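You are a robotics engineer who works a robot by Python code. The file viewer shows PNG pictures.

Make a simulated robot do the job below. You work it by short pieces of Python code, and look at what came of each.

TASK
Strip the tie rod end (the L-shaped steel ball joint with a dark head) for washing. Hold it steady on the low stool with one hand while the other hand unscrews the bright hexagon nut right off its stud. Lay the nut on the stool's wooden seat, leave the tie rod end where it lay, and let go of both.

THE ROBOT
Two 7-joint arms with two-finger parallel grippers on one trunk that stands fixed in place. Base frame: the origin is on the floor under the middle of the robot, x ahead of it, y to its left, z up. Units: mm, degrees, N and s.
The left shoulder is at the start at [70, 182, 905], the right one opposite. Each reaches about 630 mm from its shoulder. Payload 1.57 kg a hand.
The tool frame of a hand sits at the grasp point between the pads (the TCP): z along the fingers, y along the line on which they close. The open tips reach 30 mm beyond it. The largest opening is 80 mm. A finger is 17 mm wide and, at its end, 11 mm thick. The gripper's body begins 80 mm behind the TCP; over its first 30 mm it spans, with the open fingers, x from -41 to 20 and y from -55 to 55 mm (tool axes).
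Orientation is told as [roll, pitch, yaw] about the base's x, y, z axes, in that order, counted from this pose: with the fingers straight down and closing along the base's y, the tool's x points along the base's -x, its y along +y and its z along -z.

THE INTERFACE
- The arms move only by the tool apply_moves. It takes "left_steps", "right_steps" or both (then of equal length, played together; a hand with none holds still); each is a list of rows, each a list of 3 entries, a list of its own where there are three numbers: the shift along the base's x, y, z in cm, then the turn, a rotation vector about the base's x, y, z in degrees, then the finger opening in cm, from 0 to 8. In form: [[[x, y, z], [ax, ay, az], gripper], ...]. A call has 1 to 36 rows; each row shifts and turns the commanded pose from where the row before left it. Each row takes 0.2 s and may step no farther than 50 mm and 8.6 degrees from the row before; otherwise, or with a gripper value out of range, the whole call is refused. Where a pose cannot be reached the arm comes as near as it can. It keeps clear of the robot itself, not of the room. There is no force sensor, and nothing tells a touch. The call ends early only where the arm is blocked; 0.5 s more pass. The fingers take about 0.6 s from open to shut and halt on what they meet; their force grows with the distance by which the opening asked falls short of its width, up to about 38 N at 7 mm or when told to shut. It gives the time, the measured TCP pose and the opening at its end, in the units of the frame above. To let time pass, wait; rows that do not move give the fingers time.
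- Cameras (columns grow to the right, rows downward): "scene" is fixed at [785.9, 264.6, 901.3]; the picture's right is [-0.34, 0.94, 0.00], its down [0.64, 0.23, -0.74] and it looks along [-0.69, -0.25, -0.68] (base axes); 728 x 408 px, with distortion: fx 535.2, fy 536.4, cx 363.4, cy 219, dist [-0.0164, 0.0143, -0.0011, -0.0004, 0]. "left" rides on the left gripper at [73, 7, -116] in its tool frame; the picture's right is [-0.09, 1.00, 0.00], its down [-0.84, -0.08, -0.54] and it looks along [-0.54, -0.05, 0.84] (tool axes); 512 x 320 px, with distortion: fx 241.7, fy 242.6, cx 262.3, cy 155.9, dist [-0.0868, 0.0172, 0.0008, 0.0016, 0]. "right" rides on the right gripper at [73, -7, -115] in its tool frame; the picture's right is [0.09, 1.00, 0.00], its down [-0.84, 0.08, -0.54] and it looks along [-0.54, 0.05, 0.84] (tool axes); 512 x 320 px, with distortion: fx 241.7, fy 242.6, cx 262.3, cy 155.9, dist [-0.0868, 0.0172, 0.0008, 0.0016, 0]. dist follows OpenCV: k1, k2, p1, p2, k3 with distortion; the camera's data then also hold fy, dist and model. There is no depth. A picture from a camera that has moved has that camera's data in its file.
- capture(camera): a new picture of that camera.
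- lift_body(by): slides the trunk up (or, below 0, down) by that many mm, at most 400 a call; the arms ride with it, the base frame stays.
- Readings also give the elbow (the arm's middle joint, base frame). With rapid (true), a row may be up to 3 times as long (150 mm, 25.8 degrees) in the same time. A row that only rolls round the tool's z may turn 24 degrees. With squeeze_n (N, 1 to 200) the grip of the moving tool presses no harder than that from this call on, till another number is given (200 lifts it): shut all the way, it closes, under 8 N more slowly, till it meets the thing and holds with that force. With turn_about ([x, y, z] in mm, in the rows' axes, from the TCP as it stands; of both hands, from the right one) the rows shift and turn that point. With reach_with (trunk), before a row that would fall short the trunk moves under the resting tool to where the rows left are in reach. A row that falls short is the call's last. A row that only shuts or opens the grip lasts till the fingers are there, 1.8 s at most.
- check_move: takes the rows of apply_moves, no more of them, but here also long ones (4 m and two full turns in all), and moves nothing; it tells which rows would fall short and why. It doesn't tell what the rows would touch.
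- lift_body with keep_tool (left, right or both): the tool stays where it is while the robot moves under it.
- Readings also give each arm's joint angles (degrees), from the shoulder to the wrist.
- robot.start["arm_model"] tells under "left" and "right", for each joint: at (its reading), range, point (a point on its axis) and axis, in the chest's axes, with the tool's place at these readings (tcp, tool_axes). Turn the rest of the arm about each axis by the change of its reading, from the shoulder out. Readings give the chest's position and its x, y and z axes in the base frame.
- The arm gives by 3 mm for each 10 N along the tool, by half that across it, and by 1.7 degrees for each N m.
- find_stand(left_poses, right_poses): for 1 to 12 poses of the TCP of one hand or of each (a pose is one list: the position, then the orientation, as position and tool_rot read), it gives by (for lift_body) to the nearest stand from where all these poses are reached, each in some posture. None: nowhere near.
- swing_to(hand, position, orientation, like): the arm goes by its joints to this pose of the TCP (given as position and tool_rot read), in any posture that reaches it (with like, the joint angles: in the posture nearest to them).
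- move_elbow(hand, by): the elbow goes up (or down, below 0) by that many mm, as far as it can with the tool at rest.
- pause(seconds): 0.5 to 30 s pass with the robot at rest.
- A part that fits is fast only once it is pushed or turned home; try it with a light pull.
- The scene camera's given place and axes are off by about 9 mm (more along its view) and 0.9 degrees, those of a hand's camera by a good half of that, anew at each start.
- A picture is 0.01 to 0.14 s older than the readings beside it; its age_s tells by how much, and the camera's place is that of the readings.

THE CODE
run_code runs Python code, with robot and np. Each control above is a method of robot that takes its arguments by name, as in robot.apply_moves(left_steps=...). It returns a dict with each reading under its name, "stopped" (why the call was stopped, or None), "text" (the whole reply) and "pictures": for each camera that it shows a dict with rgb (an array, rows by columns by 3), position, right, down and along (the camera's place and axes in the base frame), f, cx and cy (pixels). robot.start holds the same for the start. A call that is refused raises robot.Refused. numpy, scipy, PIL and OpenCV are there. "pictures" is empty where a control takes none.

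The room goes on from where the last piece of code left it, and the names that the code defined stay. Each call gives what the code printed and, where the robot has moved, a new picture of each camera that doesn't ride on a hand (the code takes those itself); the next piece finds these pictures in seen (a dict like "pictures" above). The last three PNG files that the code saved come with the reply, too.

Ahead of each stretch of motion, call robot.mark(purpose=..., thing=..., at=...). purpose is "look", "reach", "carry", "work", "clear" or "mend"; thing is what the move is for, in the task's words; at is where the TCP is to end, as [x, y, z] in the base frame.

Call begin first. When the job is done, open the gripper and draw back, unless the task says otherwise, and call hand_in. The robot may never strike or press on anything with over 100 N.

Request:
begin()

```text
The code runs in /workdir/runs/start0.
clock: 0.0
left_position: [87.1, 188.2, 517.7]
left_tool_rot: [1.1, -5.3, -12.3]
left_finger_gap: 80.2
left_joint angles: [-68.0, 23.0, -6.5, 141.5, 0.6, -66.2, 11.6]
left_elbow: [-105.4, 266.9, 807.9]
right_position: [87.2, -190.8, 516.4]
right_tool_rot: [-0.9, -5.2, 12.3]
right_finger_gap: 79.8
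right_joint angles: [-67.4, 19.2, -7.6, 142.6, -2.3, -68.8, 8.8]
right_elbow: [-112.6, -250.7, 803.2]
trunk travel left (down, up): [-542.0, 398.0]
chest position: [7.8, -7.5, 906.1]
chest axes: [[1.0, -0.0031, -0.0071], [0.0031, 0.9999, 0.0102], [0.0071, -0.0102, 0.9999]]
at 0 s; pictures: scene
```

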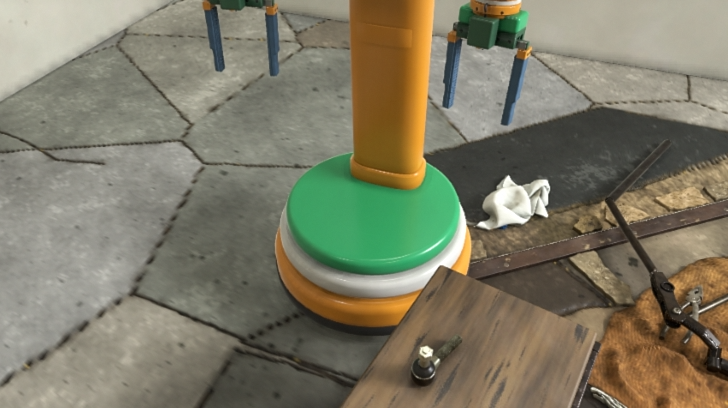

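```python
import numpy as np, cv2
from PIL import Image
print(robot.start.keys())
for k,v in robot.start.items():
    if k not in('pictures','text'): print(k,v)
r=robot.capture(camera='scene'); ps=r['pictures']['scene']
print({k:v for k,v in ps.items() if k!='rgb'})
im=ps['rgb']
Image.fromarray(im[300:408,370:500]).resize((1040,864),Image.BICUBIC).save('s.png')
for c in('left','right'):
    p=robot.capture(camera=c)['pictures'][c]
    print({k:v for k,v in p.items() if k!='rgb'})
    Image.fromarray(p['rgb']).resize((1024,640),Image.BICUBIC).save(c+'.png')
```

```text
dict_keys(['stopped', 'text', 'clock', 'left_position', 'left_tool_rot', 'left_finger_gap', 'left_joint angles', 'left_elbow', 'right_position', 'right_tool_rot', 'right_finger_gap', 'right_joint angles', 'right_elbow', 'trunk travel left (down, up)', 'chest position', 'chest axes', 'pictures', 'arm_model'])
stopped None
clock 0.0
left_position [87.1, 188.2, 517.7]
left_tool_rot [1.1, -5.3, -12.3]
left_finger_gap 80.2
left_joint angles [-68.0, 23.0, -6.5, 141.5, 0.6, -66.2, 11.6]
left_elbow [-105.4, 266.9, 807.9]
right_position [87.2, -190.8, 516.4]
right_tool_rot [-0.9, -5.2, 12.3]
right_finger_gap 79.8
right_joint angles [-67.4, 19.2, -7.6, 142.6, -2.3, -68.8, 8.8]
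right_elbow [-112.6, -250.7, 803.2]
trunk travel left (down, up) [-542.0, 398.0]
chest position [7.8, -7.5, 906.1]
chest axes [[1.0, -0.0031, -0.0071], [0.0031, 0.9999, 0.0102], [0.0071, -0.0102, 0.9999]]
arm_model {'left': {'at': [-68.02, 23.02, -6.49, 141.5, 0.62, -66.21, 11.58], 'range': [[-66.0, 170.0], [-23.0, 147.0], [-147.0, 147.0], [2.0, 144.0], [-164.0, 164.0], [-115.0, 115.0], [-172.0, 172.0]], 'point': [[63.6, 139.0, -2.1], [63.6, 191.2, -2.6], [7.9, 216.6, -25.8], [-114.7, 273.3, -100.9], [-64.1, 252.6, -141.9], [56.0, 201.3, -183.6], [61.8, 200.2, -238.3]], 'axis': [[-0.0001, -0.9999, 0.0102], [0.3809, -0.0094, -0.9246], [0.851, -0.3876, 0.3545], [-0.4024, -0.9148, -0.0342], [-0.8761, 0.374, 0.3043], [-0.3995, -0.9164, -0.024], [-0.1064, 0.0204, 0.9941]], 'slides': [False, False, False, False, False, False, False], 'tcp': [78.3, 197.0, -392.4], 'tool_axes': [[-0.9722, 0.2076, -0.1083], [0.2086, 0.978, 0.0023], [0.1064, -0.0204, -0.9941]]}, 'right': {'at': [-67.44, 19.19, -7.58, 142.61, -2.29, -68.75, 8.84], 'range': [[-66.0, 170.0], [-23.0, 147.0], [-147.0, 147.0], [2.0, 144.0], [-164.0, 164.0], [-115.0, 115.0], [-172.0, 172.0]], 'point': [[63.6, -120.6, 0.6], [63.6, -172.8, 1.1], [6.6, -194.6, -22.8], [-118.6, -242.9, -99.5], [-66.1, -223.8, -138.7], [57.5, -178.0, -176.5], [63.3, -178.9, -231.2]], 'axis': [[-0.0001, -0.9999, 0.0102], [-0.3901, 0.0094, 0.9207], [-0.8696, -0.3324, -0.3651], [0.3515, -0.9361, 0.0151], [0.9015, 0.334, -0.2752], [0.3613, -0.9309, 0.0535], [0.1045, -0.0166, -0.9944]], 'slides': [False, False, False, False, False, False, False], 'tcp': [79.5, -181.5, -385.3], 'tool_axes': [[-0.9711, -0.2175, -0.0985], [-0.2146, 0.9759, -0.0388], [0.1045, -0.0166, -0.9944]]}}
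{'position': array([785.9, 264.6, 901.3]), 'right': array([-0.3414,  0.9399,  0.    ]), 'down': array([ 0.6368,  0.2313, -0.7356]), 'along': array([-0.6914, -0.2511, -0.6775]), 'f': 535.2, 'cx': 363.4, 'cy': 219.0, 'fy': 536.4, 'dist': array([-0.0164,  0.0143, -0.0011, -0.0004,  0.    ]), 'model': 'radial', 'age_s': 0.119}
{'position': array([  8.4, 211. , 625.2]), 'right': array([0.2995, 0.9537, 0.0267]), 'down': array([ 0.7484, -0.2522,  0.6135]), 'along': array([ 0.5918, -0.1638, -0.7892]), 'f': 241.7, 'cx': 262.3, 'cy': 155.9, 'fy': 242.6, 'dist': array([-0.0868,  0.0172,  0.0008,  0.0016,  0.    ]), 'model': 'radial', 'age_s': 0.121}
{'position': array([   7. , -212.7,  625.4]), 'right': array([-0.301 ,  0.9534, -0.0235]), 'down': array([0.7487, 0.2515, 0.6133]), 'along': array([ 0.5906,  0.167 , -0.7894]), 'f': 241.7, 'cx': 262.3, 'cy': 155.9, 'fy': 242.6, 'dist': array([-0.0868,  0.0172,  0.0008,  0.0016,  0.    ]), 'model': 'radial', 'age_s': 0.117}
at 0 s; pictures: s.png, left.png, right.png
```

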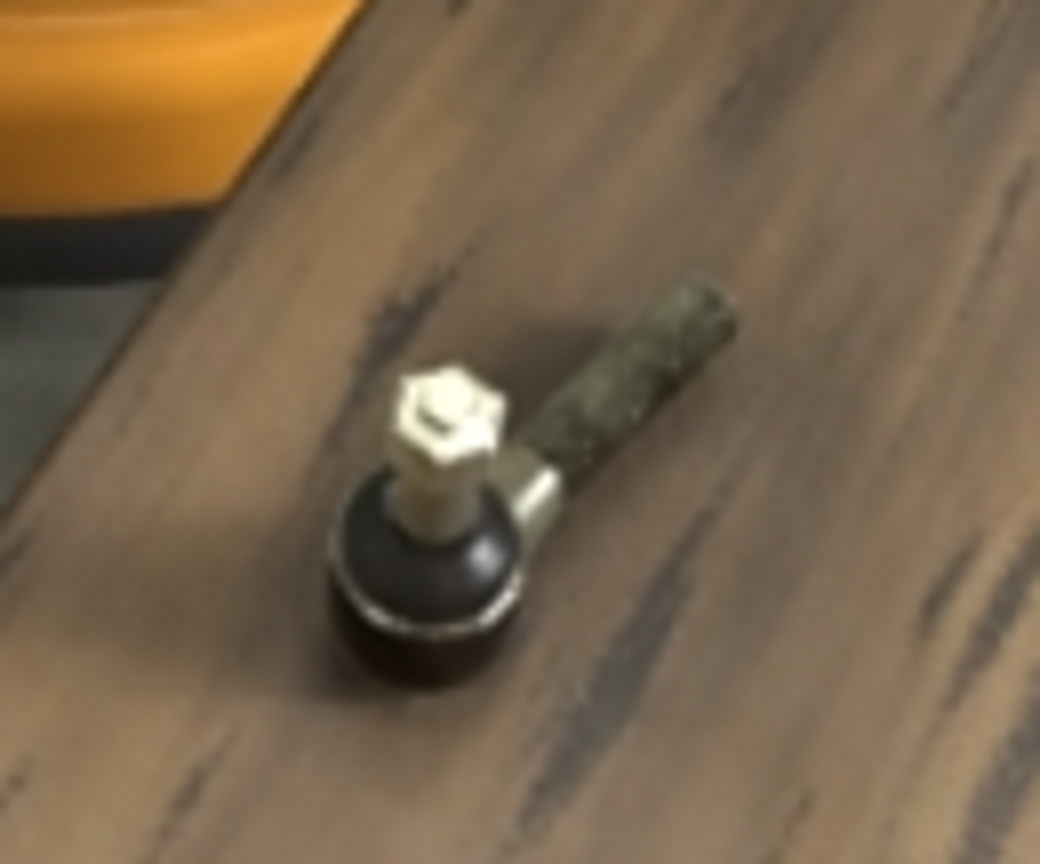

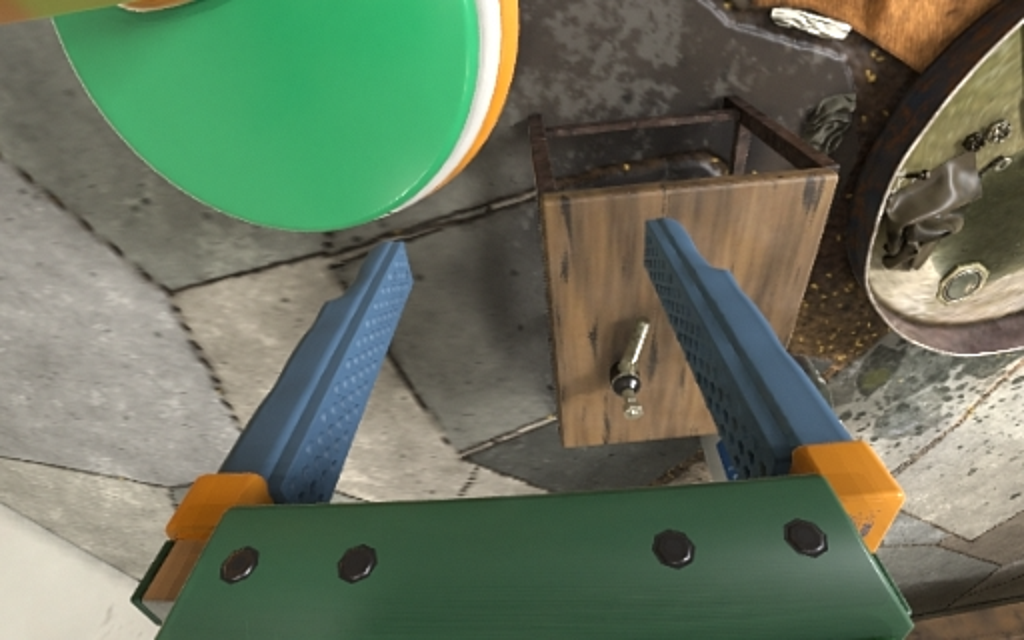

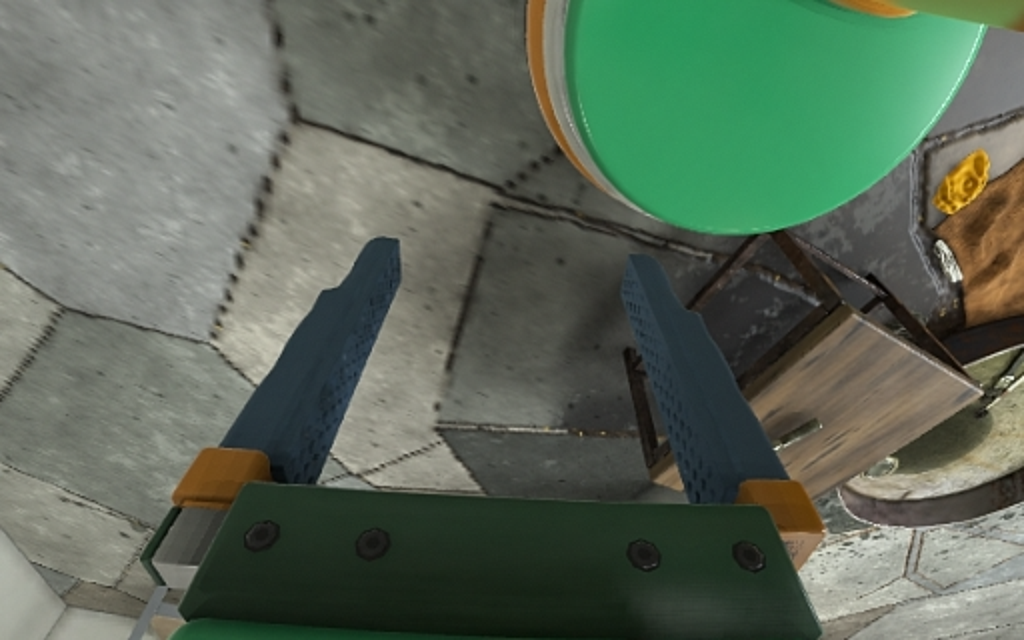

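```python
from scipy.spatial.transform import Rotation as Rot
def cap(c): return robot.capture(camera=c)['pictures'][c]
def K(p): return np.array([[p['f'],0,p['cx']],[0,p['fy'],p['cy']],[0,0,1]])
def ray(p,uv):
    x=cv2.undistortPoints(np.array([[uv]],float),K(p),np.array(p['dist'],float))[0,0]
    d=p['right']*x[0]+p['down']*x[1]+p['along']
    return np.array(p['position'],float),d/np.linalg.norm(d)
def proj(p,X):
    X=np.atleast_2d(X).astype(float)-p['position']
    R=np.array([p['right'],p['down'],p['along']])
    return cv2.projectPoints(X@R.T,np.zeros(3),np.zeros(3),K(p),np.array(p['dist'],float))[0][:,0]
def tri(*obs):
    A=np.zeros((3,3));b=np.zeros(3);rs=[ray(p,uv) for p,uv in obs]
    for o,d in rs:
        M=np.eye(3)-np.outer(d,d);A+=M;b+=M@o
    X=np.linalg.solve(A,b)
    return X.round(1),[round(float(np.linalg.norm(np.cross(X-o,d))),1) for o,d in rs]
def onz(p,uv,z):
    o,d=ray(p,uv);return o+d*(z-o[2])/d[2]
def crop(p,x0,y0,x1,y1,s,name):
    im=Image.fromarray(p['rgb'][y0:y1,x0:x1]).resize(((x1-x0)*s,(y1-y0)*s),Image.BICUBIC);im.save(name)
S0=ps;L0=cap('left');R0=cap('right')
crop(L0,290,150,350,220,12,'l.png')
crop(R0,310,140,512,260,5,'r.png')
# pixel centre convention: (X+0.5)/s-0.5
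def u(x,y,s,x0=0,y0=0): return ((x+.5)/s-.5+x0,(y+.5)/s-.5+y0)
print('corner near',tri((S0,(441,265.5)),(L0,u(543,196,2)),(R0,u(843,305,2))))
print('corner 2',tri((S0,(597,331)),(L0,u(837,170,2)),(R0,u(983,391,2))))
print('nut',tri((S0,u(448,405,8,370,300)),(L0,u(633,411,2))))
print('rod end',tri((S0,u(705,305,8,370,300)),(L0,u(644,324,2)),(R0,u(820,424,2))))
```

```text
corner near (array([181.7, 179.4, 240.2]), [5.5, 3.9, 7.1])
corner 2 (array([230.7, 428.7, 244.8]), [2.5, 1.8, 3.6])
nut (array([392.5, 208.4, 314.5]), [2.0, 2.0])
rod end (array([325.1, 240.2, 266.7]), [1.2, 2.4, 2.0])
at 0 s; pictures: l.png, r.png
```

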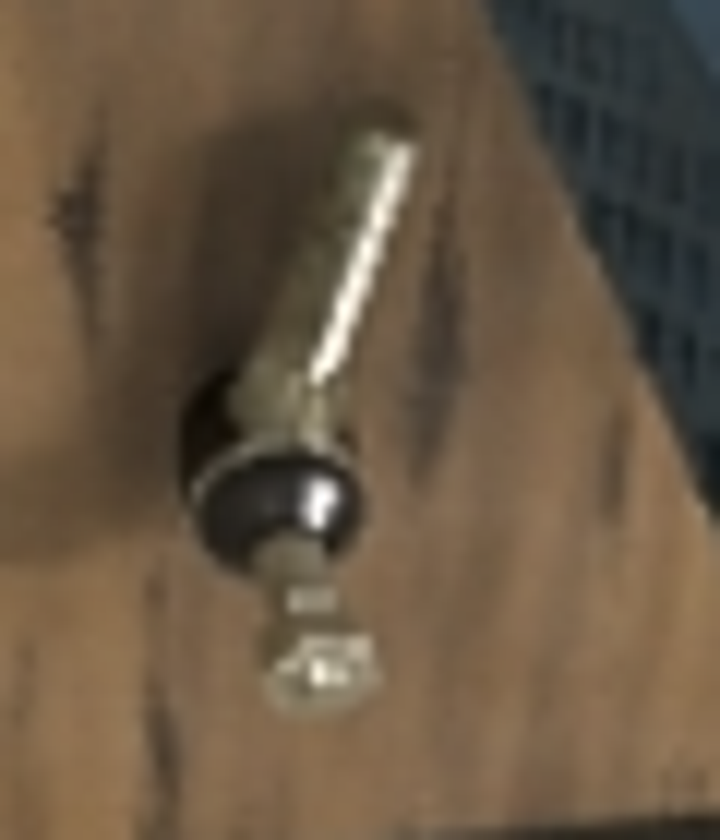

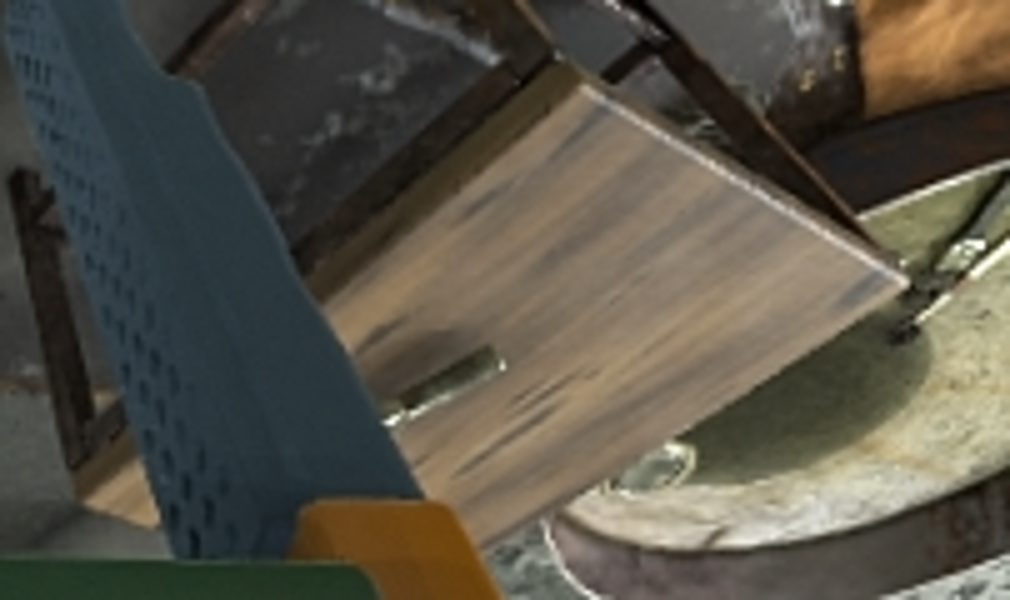

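```python
R0m=np.diag([-1.,1,-1])
def Rm(rpy): return Rot.from_euler('xyz',rpy,degrees=True).as_matrix()@R0m
def rpy(R): return Rot.from_matrix(R@R0m).as_euler('xyz',degrees=True)
AM=robot.start['arm_model']
def fk(h,q,full=False):
    m=AM[h];R=np.eye(3);t=np.zeros(3);pts=[];axs=[]
    for i in range(7):
        a=np.array(m['axis'][i]);a/=np.linalg.norm(a);p=np.array(m['point'][i])
        pts.append(R@p+t);axs.append(R@a)
        Ri=Rot.from_rotvec(a*np.radians(q[i]-m['at'][i])).as_matrix()
        t=t+R@(p-Ri@p);R=R@Ri
    P=R@np.array(m['tcp'])+t;T=R@np.array(m['tool_axes']).T
    return (P,T,np.array(pts),np.array(axs)) if full else (P,T)
for h in('left','right'):
    P,T,pts,axs=fk(h,[0,0,0,2,0,0,0],True);print(h,P.round(1),T.round(2),pts.round(1),axs.round(2))
print('right vertical',robot.find_stand(right_poses=[[392,208,330,0,0,45]])['text'])
print('left vertical',robot.find_stand(left_poses=[[392,208,330,0,0,y] for y in(-120,-60,0,60,120)])['text'])
def holdR(th,ph,az=154,flip=False):
    a=np.array([np.cos(np.radians(az)),np.sin(np.radians(az)),0]) # along shank, away from head
    n=np.array([a[1],-a[0],0]) # 64 deg
    t,f=np.radians(th),np.radians(ph)
    d=n*np.sin(t)-np.array([0,0,1])*np.cos(t)
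    z=d*np.cos(f)-a*np.sin(f)
    x=a*np.cos(f)+d*np.sin(f)
    if flip:x=-x
    return np.array([x,np.cross(z,x),z]).T
for th in(10,15,20,25,30,35,40):
  for ph in(0,20,35):
    R=holdR(th,ph);P=np.array([352,227,258])-R[:,2]*22
    r=robot.find_stand(right_poses=[list(P)+list(rpy(R))],left_poses=[[392,208,330,0,0,0]])
    print(th,ph,rpy(R).round(),r['text'][:150])
```

```text
left [  82.3  184.7 -633.1] [[-1.    0.    0.04]
 [-0.    1.   -0.01]
 [-0.04 -0.01 -1.  ]] [[  63.6  139.    -2.1]
 [  63.6  191.2   -2.6]
 [  64.   190.6  -68.1]
 [  87.5  189.  -220.8]
 [  67.8  188.3 -286.3]
 [  73.5  186.9 -423.2]
 [  75.8  186.4 -478.2]] [[-0.   -1.    0.01]
 [ 1.    0.    0.01]
 [-0.01  0.01  1.  ]
 [-0.   -1.    0.01]
 [-0.04  0.01  1.  ]
 [-0.   -1.    0.01]
 [-0.04  0.01  1.  ]]
right [  82.5 -179.4 -629.3] [[-1.   -0.    0.04]
 [-0.    1.   -0.01]
 [-0.04 -0.01 -1.  ]] [[  63.6 -120.6    0.6]
 [  63.6 -172.8    1.1]
 [  64.1 -173.5  -64.4]
 [  87.6 -175.1 -217.2]
 [  68.  -175.8 -282.5]
 [  73.6 -177.2 -419.5]
 [  76.  -177.7 -474.5]] [[-0.   -1.    0.01]
 [-1.   -0.   -0.01]
 [ 0.01 -0.01 -1.  ]
 [ 0.   -1.    0.01]
 [ 0.04 -0.01 -1.  ]
 [ 0.   -1.    0.01]
 [ 0.04 -0.01 -1.  ]]
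right vertical by: None
left vertical by: -300.0
10 0 [ 10.   0. -26.] by: None
10 20 [ 11. -20. -30.] by: None
10 35 [ 12. -34. -33.] by: None
15 0 [ 15.   0. -26.] by: None
15 20 [ 16. -19. -31.] by: None
15 35 [ 18. -34. -36.] by: None
20 0 [ 20.   0. -26.] by: None
20 20 [ 21. -19. -33.] by: None
20 35 [ 24. -33. -39.] by: None
25 0 [ 25.   0. -26.] by: None
25 20 [ 26. -18. -35.] by: None
25 35 [ 30. -31. -42.] by: None
30 0 [ 30.   0. -26.] by: -400.0
30 20 [ 32. -17. -36.] by: None
30 35 [ 35. -30. -45.] by: None
35 0 [ 35.   0. -26.] by: -400.0
35 20 [ 37. -16. -38.] by: None
35 35 [ 41. -28. -48.] by: None
40 0 [ 40.   0. -26.] by: -400.0
40 20 [ 42. -15. -39.] by: None
40 35 [ 46. -26. -50.] by: None
at 0 s; pictures: scene
```

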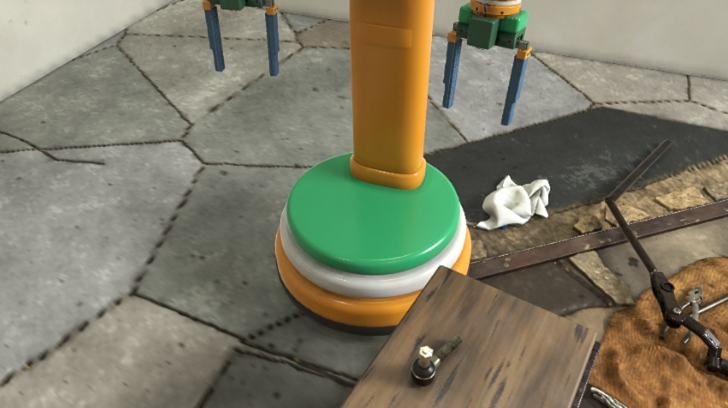

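```python
for flip in(False,True):
 for th in(25,30,35,40,50):
  out=[]
  for ph in(-20,-10,0,10,20,30):
    R=holdR(th,ph,flip=flip);P=np.array([345,231,258])-R[:,2]*22
    r=robot.find_stand(right_poses=[list(P)+list(rpy(R))])
    out.append((ph,r.get('by')))
  print(flip,th,out)
def sideR(az,th,flip=False):
    a=np.array([np.cos(np.radians(az)),np.sin(np.radians(az)),0]);t=np.radians(th)
    z=a*np.sin(t)-np.array([0,0,1])*np.cos(t)
    x=a*np.cos(t)+np.array([0,0,1])*np.sin(t)
    if flip:x=-x
    return np.array([x,np.cross(z,x),z]).T
for flip in(False,True):
 for th in(35,45,55,65,75):
  out=[]
  for az in(0,10,20,30,64,80,90,100,110):
    R=sideR(az,th,flip);P=np.array([392,208,258])-R[:,2]*20
    r=robot.find_stand(right_poses=[list(P)+list(rpy(R))])
    out.append((az,r.get('by')))
  print(flip,th,out)
```

```text
False 25 [(-20, None), (-10, None), (0, None), (10, None), (20, None), (30, None)]
False 30 [(-20, None), (-10, -400.0), (0, None), (10, None), (20, None), (30, None)]
False 35 [(-20, -500.0), (-10, -400.0), (0, -400.0), (10, None), (20, None), (30, None)]
False 40 [(-20, -500.0), (-10, -500.0), (0, -500.0), (10, -500.0), (20, None), (30, None)]
False 50 [(-20, -500.0), (-10, -500.0), (0, -400.0), (10, -400.0), (20, None), (30, None)]
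True 25 [(-20, None), (-10, None), (0, None), (10, None), (20, None), (30, None)]
True 30 [(-20, None), (-10, -400.0), (0, None), (10, None), (20, None), (30, None)]
True 35 [(-20, -500.0), (-10, -400.0), (0, -400.0), (10, None), (20, None), (30, None)]
True 40 [(-20, -500.0), (-10, -500.0), (0, -500.0), (10, -500.0), (20, None), (30, None)]
True 50 [(-20, -500.0), (-10, -500.0), (0, -400.0), (10, -400.0), (20, -500.0), (30, None)]
False 35 [(0, None), (10, None), (20, None), (30, None), (64, -400.0), (80, -400.0), (90, None), (100, None), (110, None)]
False 45 [(0, None), (10, None), (20, None), (30, -500.0), (64, -500.0), (80, -500.0), (90, -500.0), (100, None), (110, None)]
False 55 [(0, None), (10, None), (20, None), (30, -500.0), (64, -500.0), (80, -500.0), (90, -500.0), (100, None), (110, None)]
False 65 [(0, None), (10, None), (20, None), (30, -500.0), (64, -400.0), (80, -500.0), (90, -500.0), (100, None), (110, None)]
False 75 [(0, None), (10, None), (20, None), (30, -500.0), (64, -500.0), (80, -500.0), (90, -500.0), (100, None), (110, None)]
True 35 [(0, None), (10, None), (20, None), (30, None), (64, -400.0), (80, -400.0), (90, None), (100, None), (110, None)]
True 45 [(0, None), (10, None), (20, None), (30, -500.0), (64, -500.0), (80, -500.0), (90, -500.0), (100, None), (110, None)]
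True 55 [(0, None), (10, None), (20, None), (30, -500.0), (64, -500.0), (80, -500.0), (90, -500.0), (100, None), (110, None)]
True 65 [(0, None), (10, None), (20, None), (30, -500.0), (64, -400.0), (80, -500.0), (90, -500.0), (100, None), (110, None)]
True 75 [(0, None), (10, None), (20, None), (30, -500.0), (64, -500.0), (80, -500.0), (90, -500.0), (100, None), (110, None)]
at 0 s; pictures: scene
```

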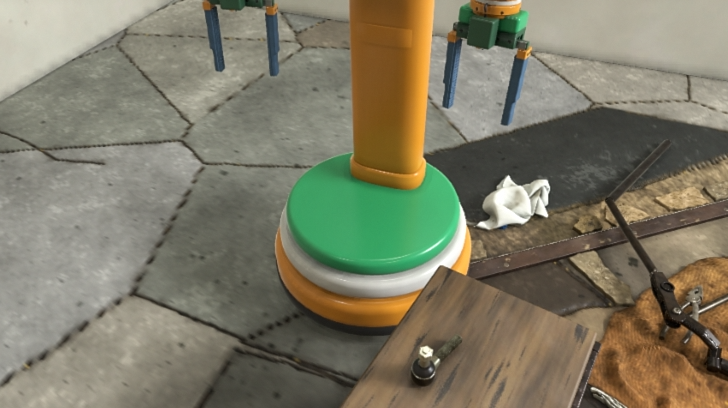

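```python
crop(S0,420,0,560,135,7,'s.png')
crop(L0,130,100,400,260,4,'l.png')
crop(S0,180,0,310,90,7,'r.png')
```

```text
at 0 s; pictures: s.png, l.png, r.png
```

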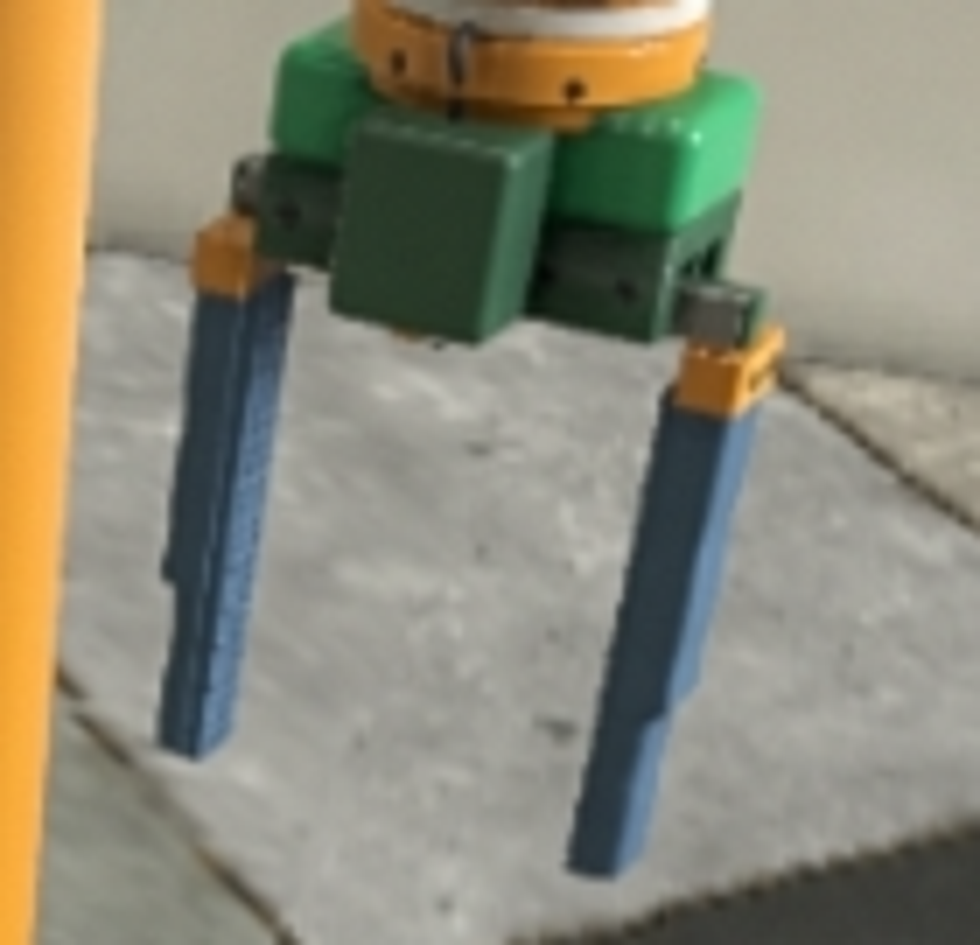

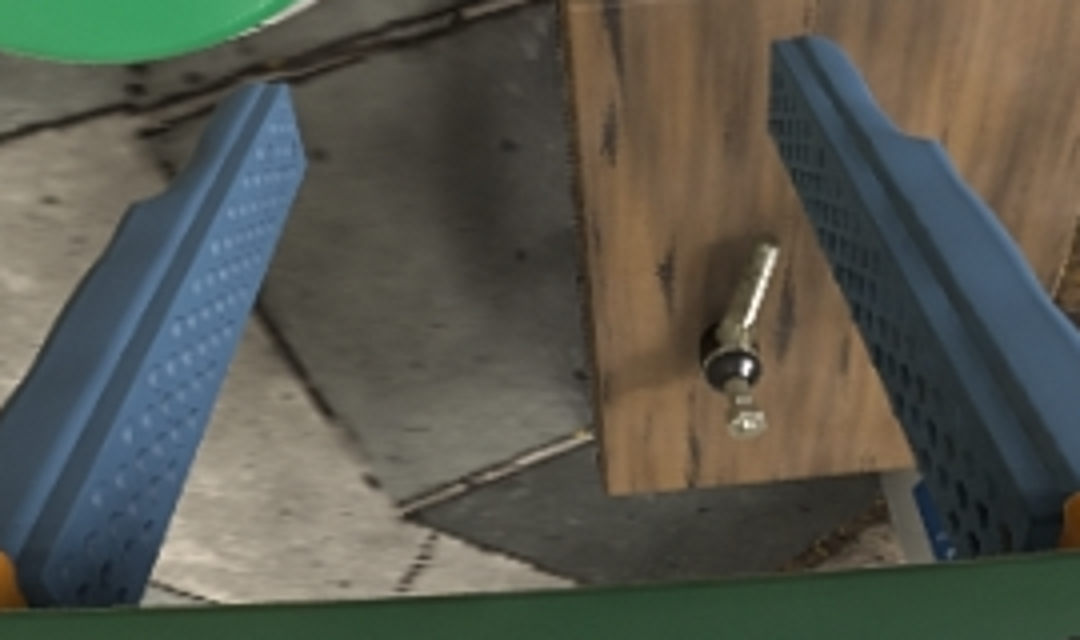

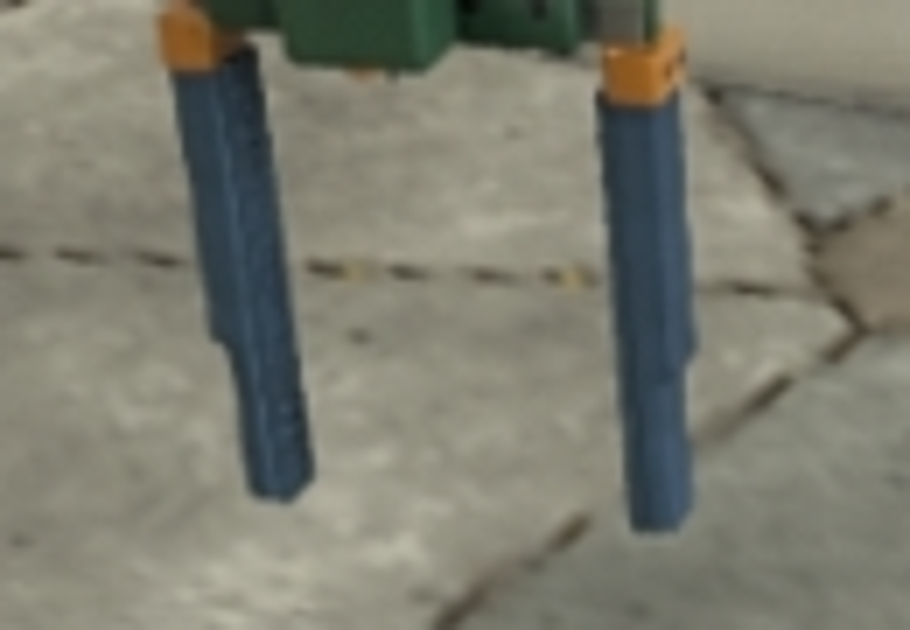

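```python
from scipy.optimize import least_squares
CH=np.array(robot.start['chest position']);CA=np.array(robot.start['chest axes']).T
def fkw(h,q,dz=0,full=False):
    P,T,pts,axs=fk(h,q,True);c=CH+[0,0,dz]
    return (CA@P+c,CA@T,pts@CA.T+c) if full else (CA@P+c,CA@T)
print(fkw('left',robot.start['left_joint angles'])[0],fkw('right',robot.start['right_joint angles'])[0])
def ik(h,P,R,dz,q0,w=0.02):
    rg=np.array(AM[h]['range']);q0=np.clip(q0,rg[:,0]+.1,rg[:,1]-.1)
    def f(q):
        p,T=fkw(h,q,dz);return np.r_[p-P,200*Rot.from_matrix(T@R.T).as_rotvec(),w*(q-q0)]
    s=least_squares(f,q0,bounds=(rg[:,0],rg[:,1]));return s.x,np.linalg.norm(s.fun[:6])
for dz in(-350,-400,-430,-460):
    for th,ph in((30,0),(33,0),(35,0),(35,5),(38,5)):
        R=holdR(th,ph);P=np.array([343,232,255])-R[:,2]*27
        q,e=ik('right',P,R,dz,[70,-10,0,30,0,-60,0])
        print(dz,th,ph,q.round(),round(e,1),fkw('right',q,dz,True)[2][[3,5]].round().tolist())
    for y in(-120,0,120):
        q,e=ik('left',np.array([392,208,332]),Rm([0,0,y]),dz,[40,30,0,80,0,-90,0]);print('  L',y,q.round(),round(e,1),fkw('left',q,dz,True)[2][3].round())
for th in(30,32,34,36,38,40):
    out=[]
    for ph in(-5,-2,0,3,6,9):
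        R=holdR(th,ph);P=np.array([343,232,255])-R[:,2]*27
        out.append((ph,robot.find_stand(right_poses=[list(P)+list(rpy(R))]).get('by')))
    print(th,out)
```

```text
[ 84.09159829 193.18044385 515.19888202] [  84.02427864 -185.31898887  518.37857909]
-350 30 0 [ 65. -23. -89.  60.  54. -60. 112.] 2.4 [[246.0, -75.0, 476.0], [291.0, 122.0, 460.0]]
-350 33 0 [ 50. -23. -72.  64.  34. -67. 103.] 0.1 [[223.0, -76.0, 436.0], [286.0, 116.0, 454.0]]
-350 35 0 [ 43. -23. -65.  67.  26. -69.  98.] 0.1 [[209.0, -77.0, 420.0], [283.0, 110.0, 449.0]]
-350 35 5 [ 46. -23. -73.  68.  24. -69. 108.] 0.1 [[214.0, -76.0, 426.0], [265.0, 119.0, 448.0]]
-350 38 5 [ 36. -23. -65.  72.  14. -70. 101.] 0.1 [[192.0, -77.0, 404.0], [261.0, 110.0, 441.0]]
  L -120 [  56.   38.  -41.   93.   62. -115.  -83.] 0.0 [231. 306. 466.]
  L 0 [  55.   38.  -41.   93.   62. -115.   37.] 0.0 [231. 306. 466.]
  L 120 [  61.  -23.   47.   82.  -57. -115.   79.] 23.6 [260. 113. 467.]
-400 30 0 [ 74. -23. -85.  65.  60. -66. 115.] 0.6 [[257.0, -75.0, 455.0], [291.0, 125.0, 460.0]]
-400 33 0 [ 58. -23. -70.  70.  40. -75. 107.] 0.1 [[239.0, -76.0, 410.0], [286.0, 116.0, 454.0]]
-400 35 0 [ 51. -23. -65.  73.  33. -77. 103.] 0.1 [[228.0, -77.0, 392.0], [283.0, 110.0, 449.0]]
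-400 35 5 [ 56. -23. -73.  75.  32. -77. 113.] 0.1 [[234.0, -76.0, 402.0], [265.0, 119.0, 448.0]]
-400 38 5 [ 46. -23. -67.  79.  22. -78. 106.] 0.1 [[216.0, -77.0, 377.0], [261.0, 110.0, 441.0]]
  L -120 [  71.   42.  -52.   92.   76. -115.  -78.] 0.0 [241. 317. 462.]
  L 0 [  71.   42.  -52.   92.   76. -115.   42.] 0.0 [241. 317. 462.]
  L 120 [  79.  -23.   61.   74.  -74. -115.   74.] 33.4 [279. 116. 475.]
-430 30 0 [ 81. -23. -84.  66.  66. -68. 116.] 0.4 [[261.0, -75.0, 446.0], [291.0, 125.0, 460.0]]
-430 33 0 [ 65. -23. -70.  72.  46. -78. 110.] 0.1 [[249.0, -76.0, 401.0], [286.0, 116.0, 454.0]]
-430 35 0 [ 59. -23. -65.  75.  38. -80. 107.] 0.1 [[241.0, -77.0, 382.0], [283.0, 110.0, 449.0]]
-430 35 5 [ 64. -23. -73.  76.  39. -79. 117.] 0.1 [[247.0, -76.0, 396.0], [265.0, 119.0, 448.0]]
-430 38 5 [ 54. -23. -67.  81.  28. -82. 111.] 0.1 [[232.0, -77.0, 368.0], [261.0, 110.0, 441.0]]
  L -120 [  81.   43.  -59.   90.   83. -115.  -76.] 0.0 [244. 319. 459.]
  L 0 [  81.   43.  -59.   90.   83. -115.   44.] 0.0 [244. 319. 459.]
  L 120 [  89.  -23.   68.   71.  -82. -115.   74.] 34.4 [281. 117. 478.]
-460 30 0 [ 88. -23. -84.  66.  73. -68. 116.] 0.4 [[264.0, -75.0, 442.0], [291.0, 125.0, 460.0]]
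-460 33 0 [ 73. -23. -70.  72.  53. -79. 113.] 0.1 [[258.0, -76.0, 396.0], [286.0, 116.0, 454.0]]
-460 35 0 [ 66. -23. -65.  75.  45. -82. 110.] 0.1 [[252.0, -77.0, 376.0], [283.0, 110.0, 449.0]]
-460 35 5 [ 73. -23. -73.  77.  47. -80. 120.] 0.1 [[257.0, -76.0, 394.0], [265.0, 119.0, 448.0]]
-460 38 5 [ 63. -23. -68.  82.  36. -84. 115.] 0.1 [[246.0, -77.0, 364.0], [261.0, 110.0, 441.0]]
  L -120 [  91.   43.  -66.   87.   89. -115.  -76.] 0.0 [245. 318. 457.]
  L 0 [  91.   43.  -66.   87.   89. -115.   44.] 0.0 [245. 319. 457.]
  L 120 [  97.  -23.   75.   68.  -91. -115.   74.] 32.7 [279. 117. 478.]
30 [(-5, -400.0), (-2, -400.0), (0, -400.0), (3, None), (6, None), (9, None)]
32 [(-5, -400.0), (-2, -400.0), (0, -400.0), (3, -400.0), (6, None), (9, None)]
34 [(-5, -400.0), (-2, -400.0), (0, -400.0), (3, -400.0), (6, -400.0), (9, None)]
36 [(-5, -400.0), (-2, -400.0), (0, -400.0), (3, -400.0), (6, -400.0), (9, -400.0)]
38 [(-5, -500.0), (-2, -500.0), (0, -500.0), (3, -500.0), (6, -500.0), (9, -500.0)]
40 [(-5, -500.0), (-2, -500.0), (0, -500.0), (3, -500.0), (6, -500.0), (9, -500.0)]
at 0 s; pictures: scene
```

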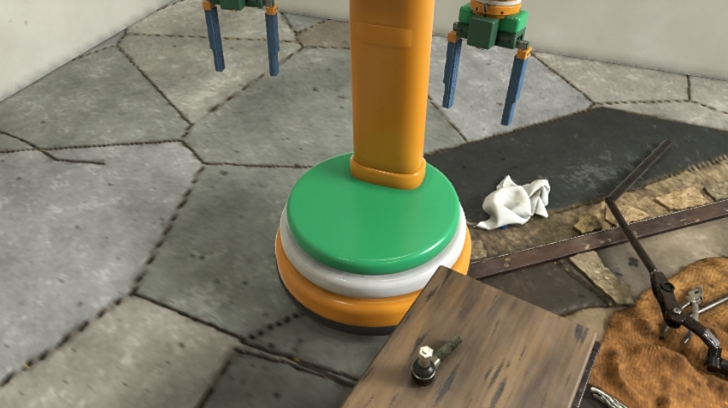

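```python
from scipy.spatial.transform import Slerp
ST=dict(robot.start)
def upd(r,show=True):
    for k,v in r.items():
        if k not in('pictures',): ST[k]=v
    if show:
        print('t',r.get('clock'),'stopped',r.get('stopped'))
        for h in('left','right'): print(h,ST[h+'_position'],ST[h+'_tool_rot'],ST[h+'_finger_gap'],ST[h+'_joint angles'],ST[h+'_elbow'])
        print('chest',ST['chest position'])
    return r
def pose(h): return np.array(ST[h+'_position'],float),Rm(ST[h+'_tool_rot'])
def ease(n,k=0.25):
    t=(np.arange(n)+.5)/n;v=np.minimum(1,np.minimum(t,1-t)/k+.15);return np.r_[0,np.cumsum(v)/v.sum()]
def rows(P0,Ra,P1,Rb,n,g0,g1=None,via=None):
    g1=g0 if g1 is None else g1
    s=ease(n);rv=Rot.from_matrix(Rb@Ra.T).as_rotvec(degrees=True);P0=np.array(P0,float);P1=np.array(P1,float)
    C=(P0+P1)/2 if via is None else np.array(via,float)
    pts=[(1-t)**2*P0+2*t*(1-t)*C+t*t*P1 for t in s]
    return [[((pts[i+1]-pts[i])/10).tolist(),(rv*(s[i+1]-s[i])).tolist(),float((g0+(g1-g0)*s[i+1])/10)] for i in range(n)]
PL,RL=pose('left');PR,RR=pose('right')
ls=rows(PL,RL,[365,215,540],Rm([0,0,-30]),12,80,50,via=[230,215,545])
rs=rows(PR,RR,[330,20,500],holdR(33,0),12,80,50,via=[290,-170,520])
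print(robot.check_move(left_steps=ls,right_steps=rs)['text'])
```

```text
every row is in reach
at 0 s; pictures: scene
```

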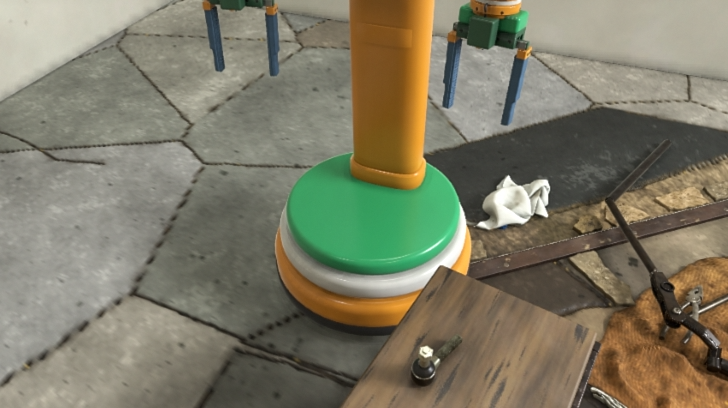

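```python
robot.mark(purpose='reach',thing='tie rod end and its nut',at=[365,215,540])
upd(robot.apply_moves(left_steps=ls,right_steps=rs))
L1=cap('left');R1=cap('right');S1=cap('scene')
crop(L1,0,0,512,320,2,'l.png');crop(R1,0,0,512,320,2,'r.png')
```

```text
t 4.1 stopped None
left [363.6, 216.4, 538.9] [0.1, -0.2, -29.8] 49.9 [20.6, 22.6, -15.4, 89.7, 27.2, -103.3, -15.4] [163.9, 263.3, 719.0]
right [328.2, 20.7, 499.1] [32.9, 0.3, -25.9] 50.3 [-1.7, -7.0, -19.6, 92.7, 16.6, -70.4, 41.5] [83.6, -148.4, 686.6]
chest [6.1, -6.8, 905.4]
at 4 s; pictures: scene, l.png, r.png
```

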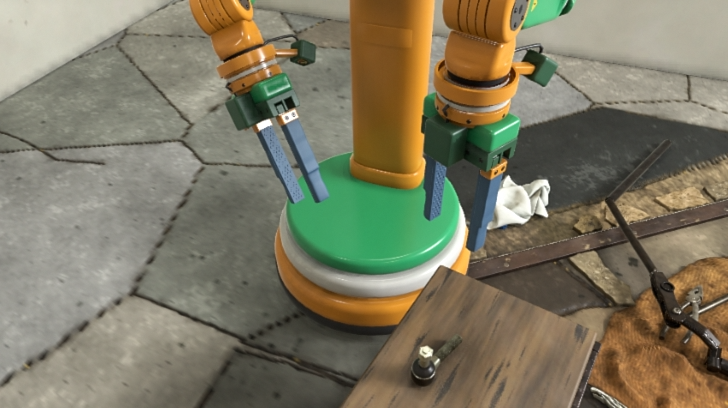

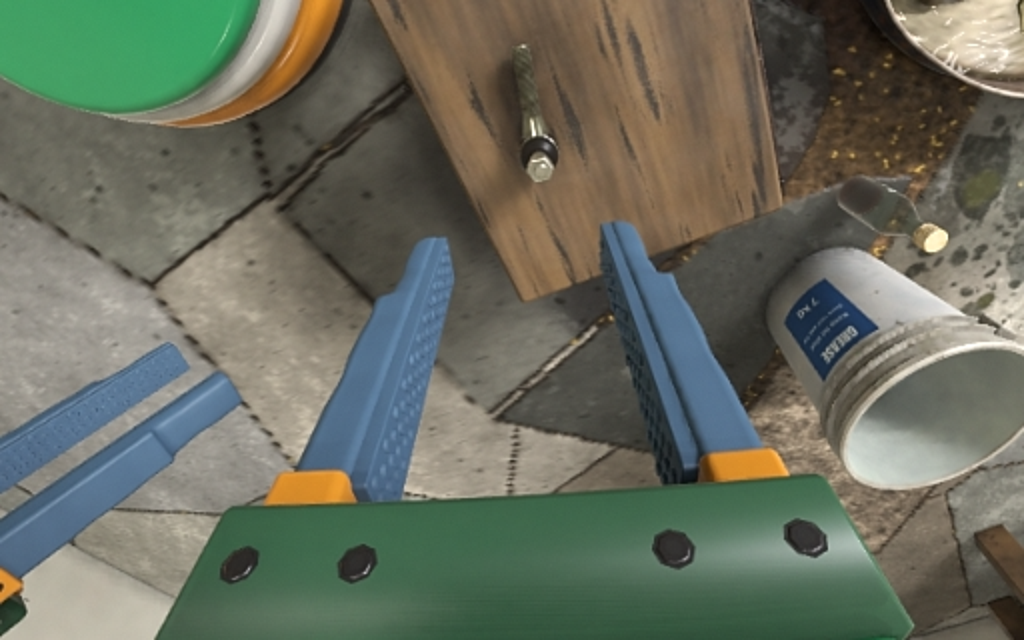

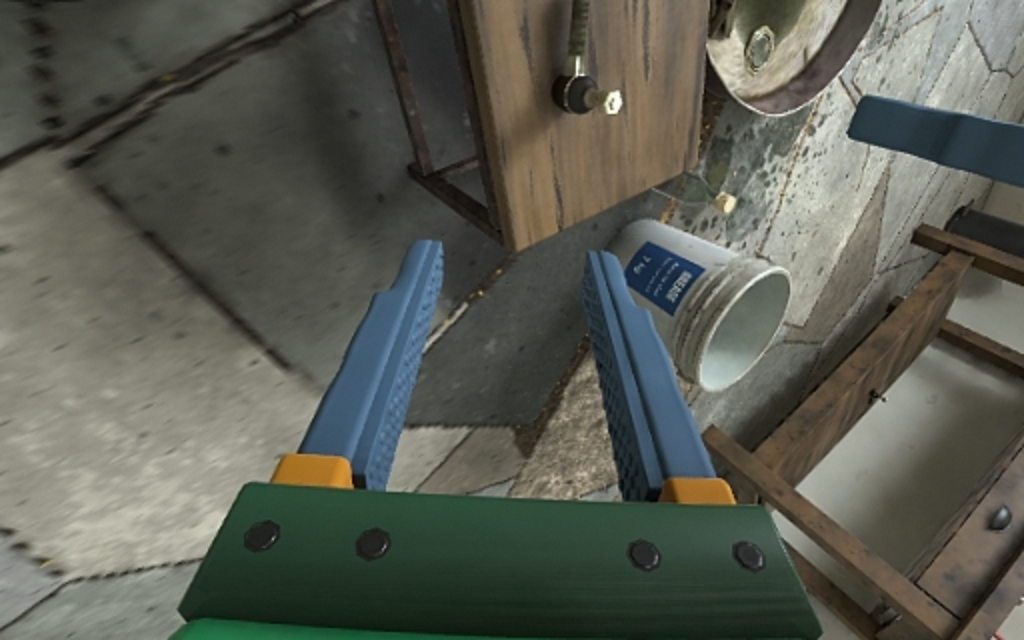

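```python
robot.mark(purpose='reach',thing='tie rod end and its nut',at=[364,216,409])
upd(robot.lift_body(by=-130))
L2=cap('left');R2=cap('right');S2=cap('scene')
crop(L2,0,0,512,320,2,'l.png');crop(R2,0,0,512,320,2,'r.png')
```

```text
t 6.2 stopped None
left [363.1, 216.3, 410.2] [0.1, -0.3, -29.8] 49.9 [20.5, 21.7, -14.3, 89.7, 26.1, -103.9, -16.2] [162.2, 259.5, 592.2]
right [329.5, 19.8, 370.1] [32.9, 0.3, -25.9] 50.3 [-1.2, -6.1, -20.5, 92.5, 17.3, -70.1, 42.5] [84.6, -153.5, 555.9]
chest [5.7, -5.7, 775.1]
at 6 s; pictures: scene, l.png, r.png
```

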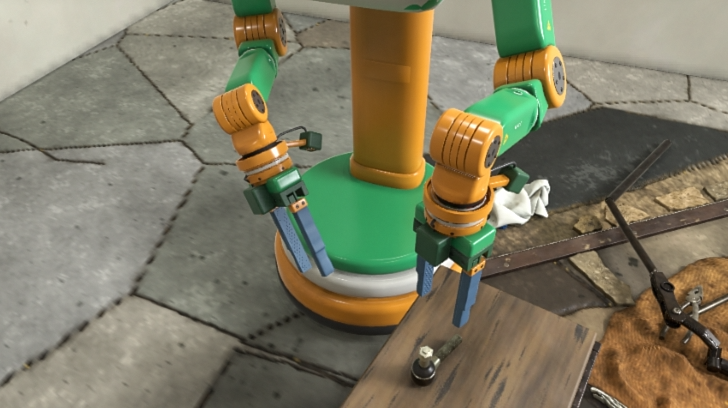

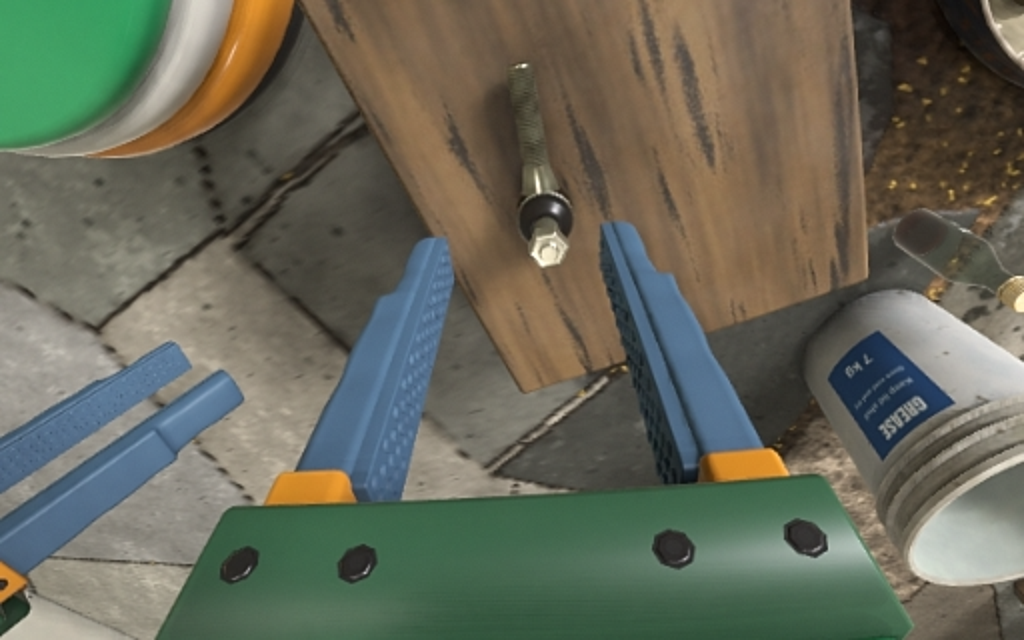

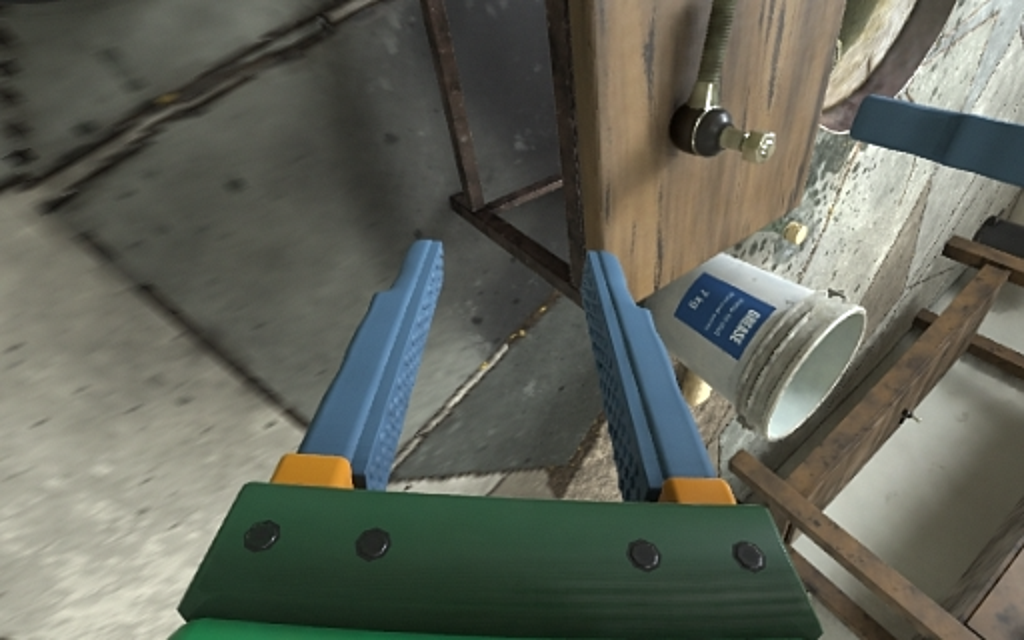

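```python
crop(L2,235,22,305,142,8,'l.png');crop(R2,320,0,400,90,11,'r.png');crop(R1,260,0,325,70,12,'s.png')
```

```text
at 6 s; pictures: l.png, r.png, s.png
```

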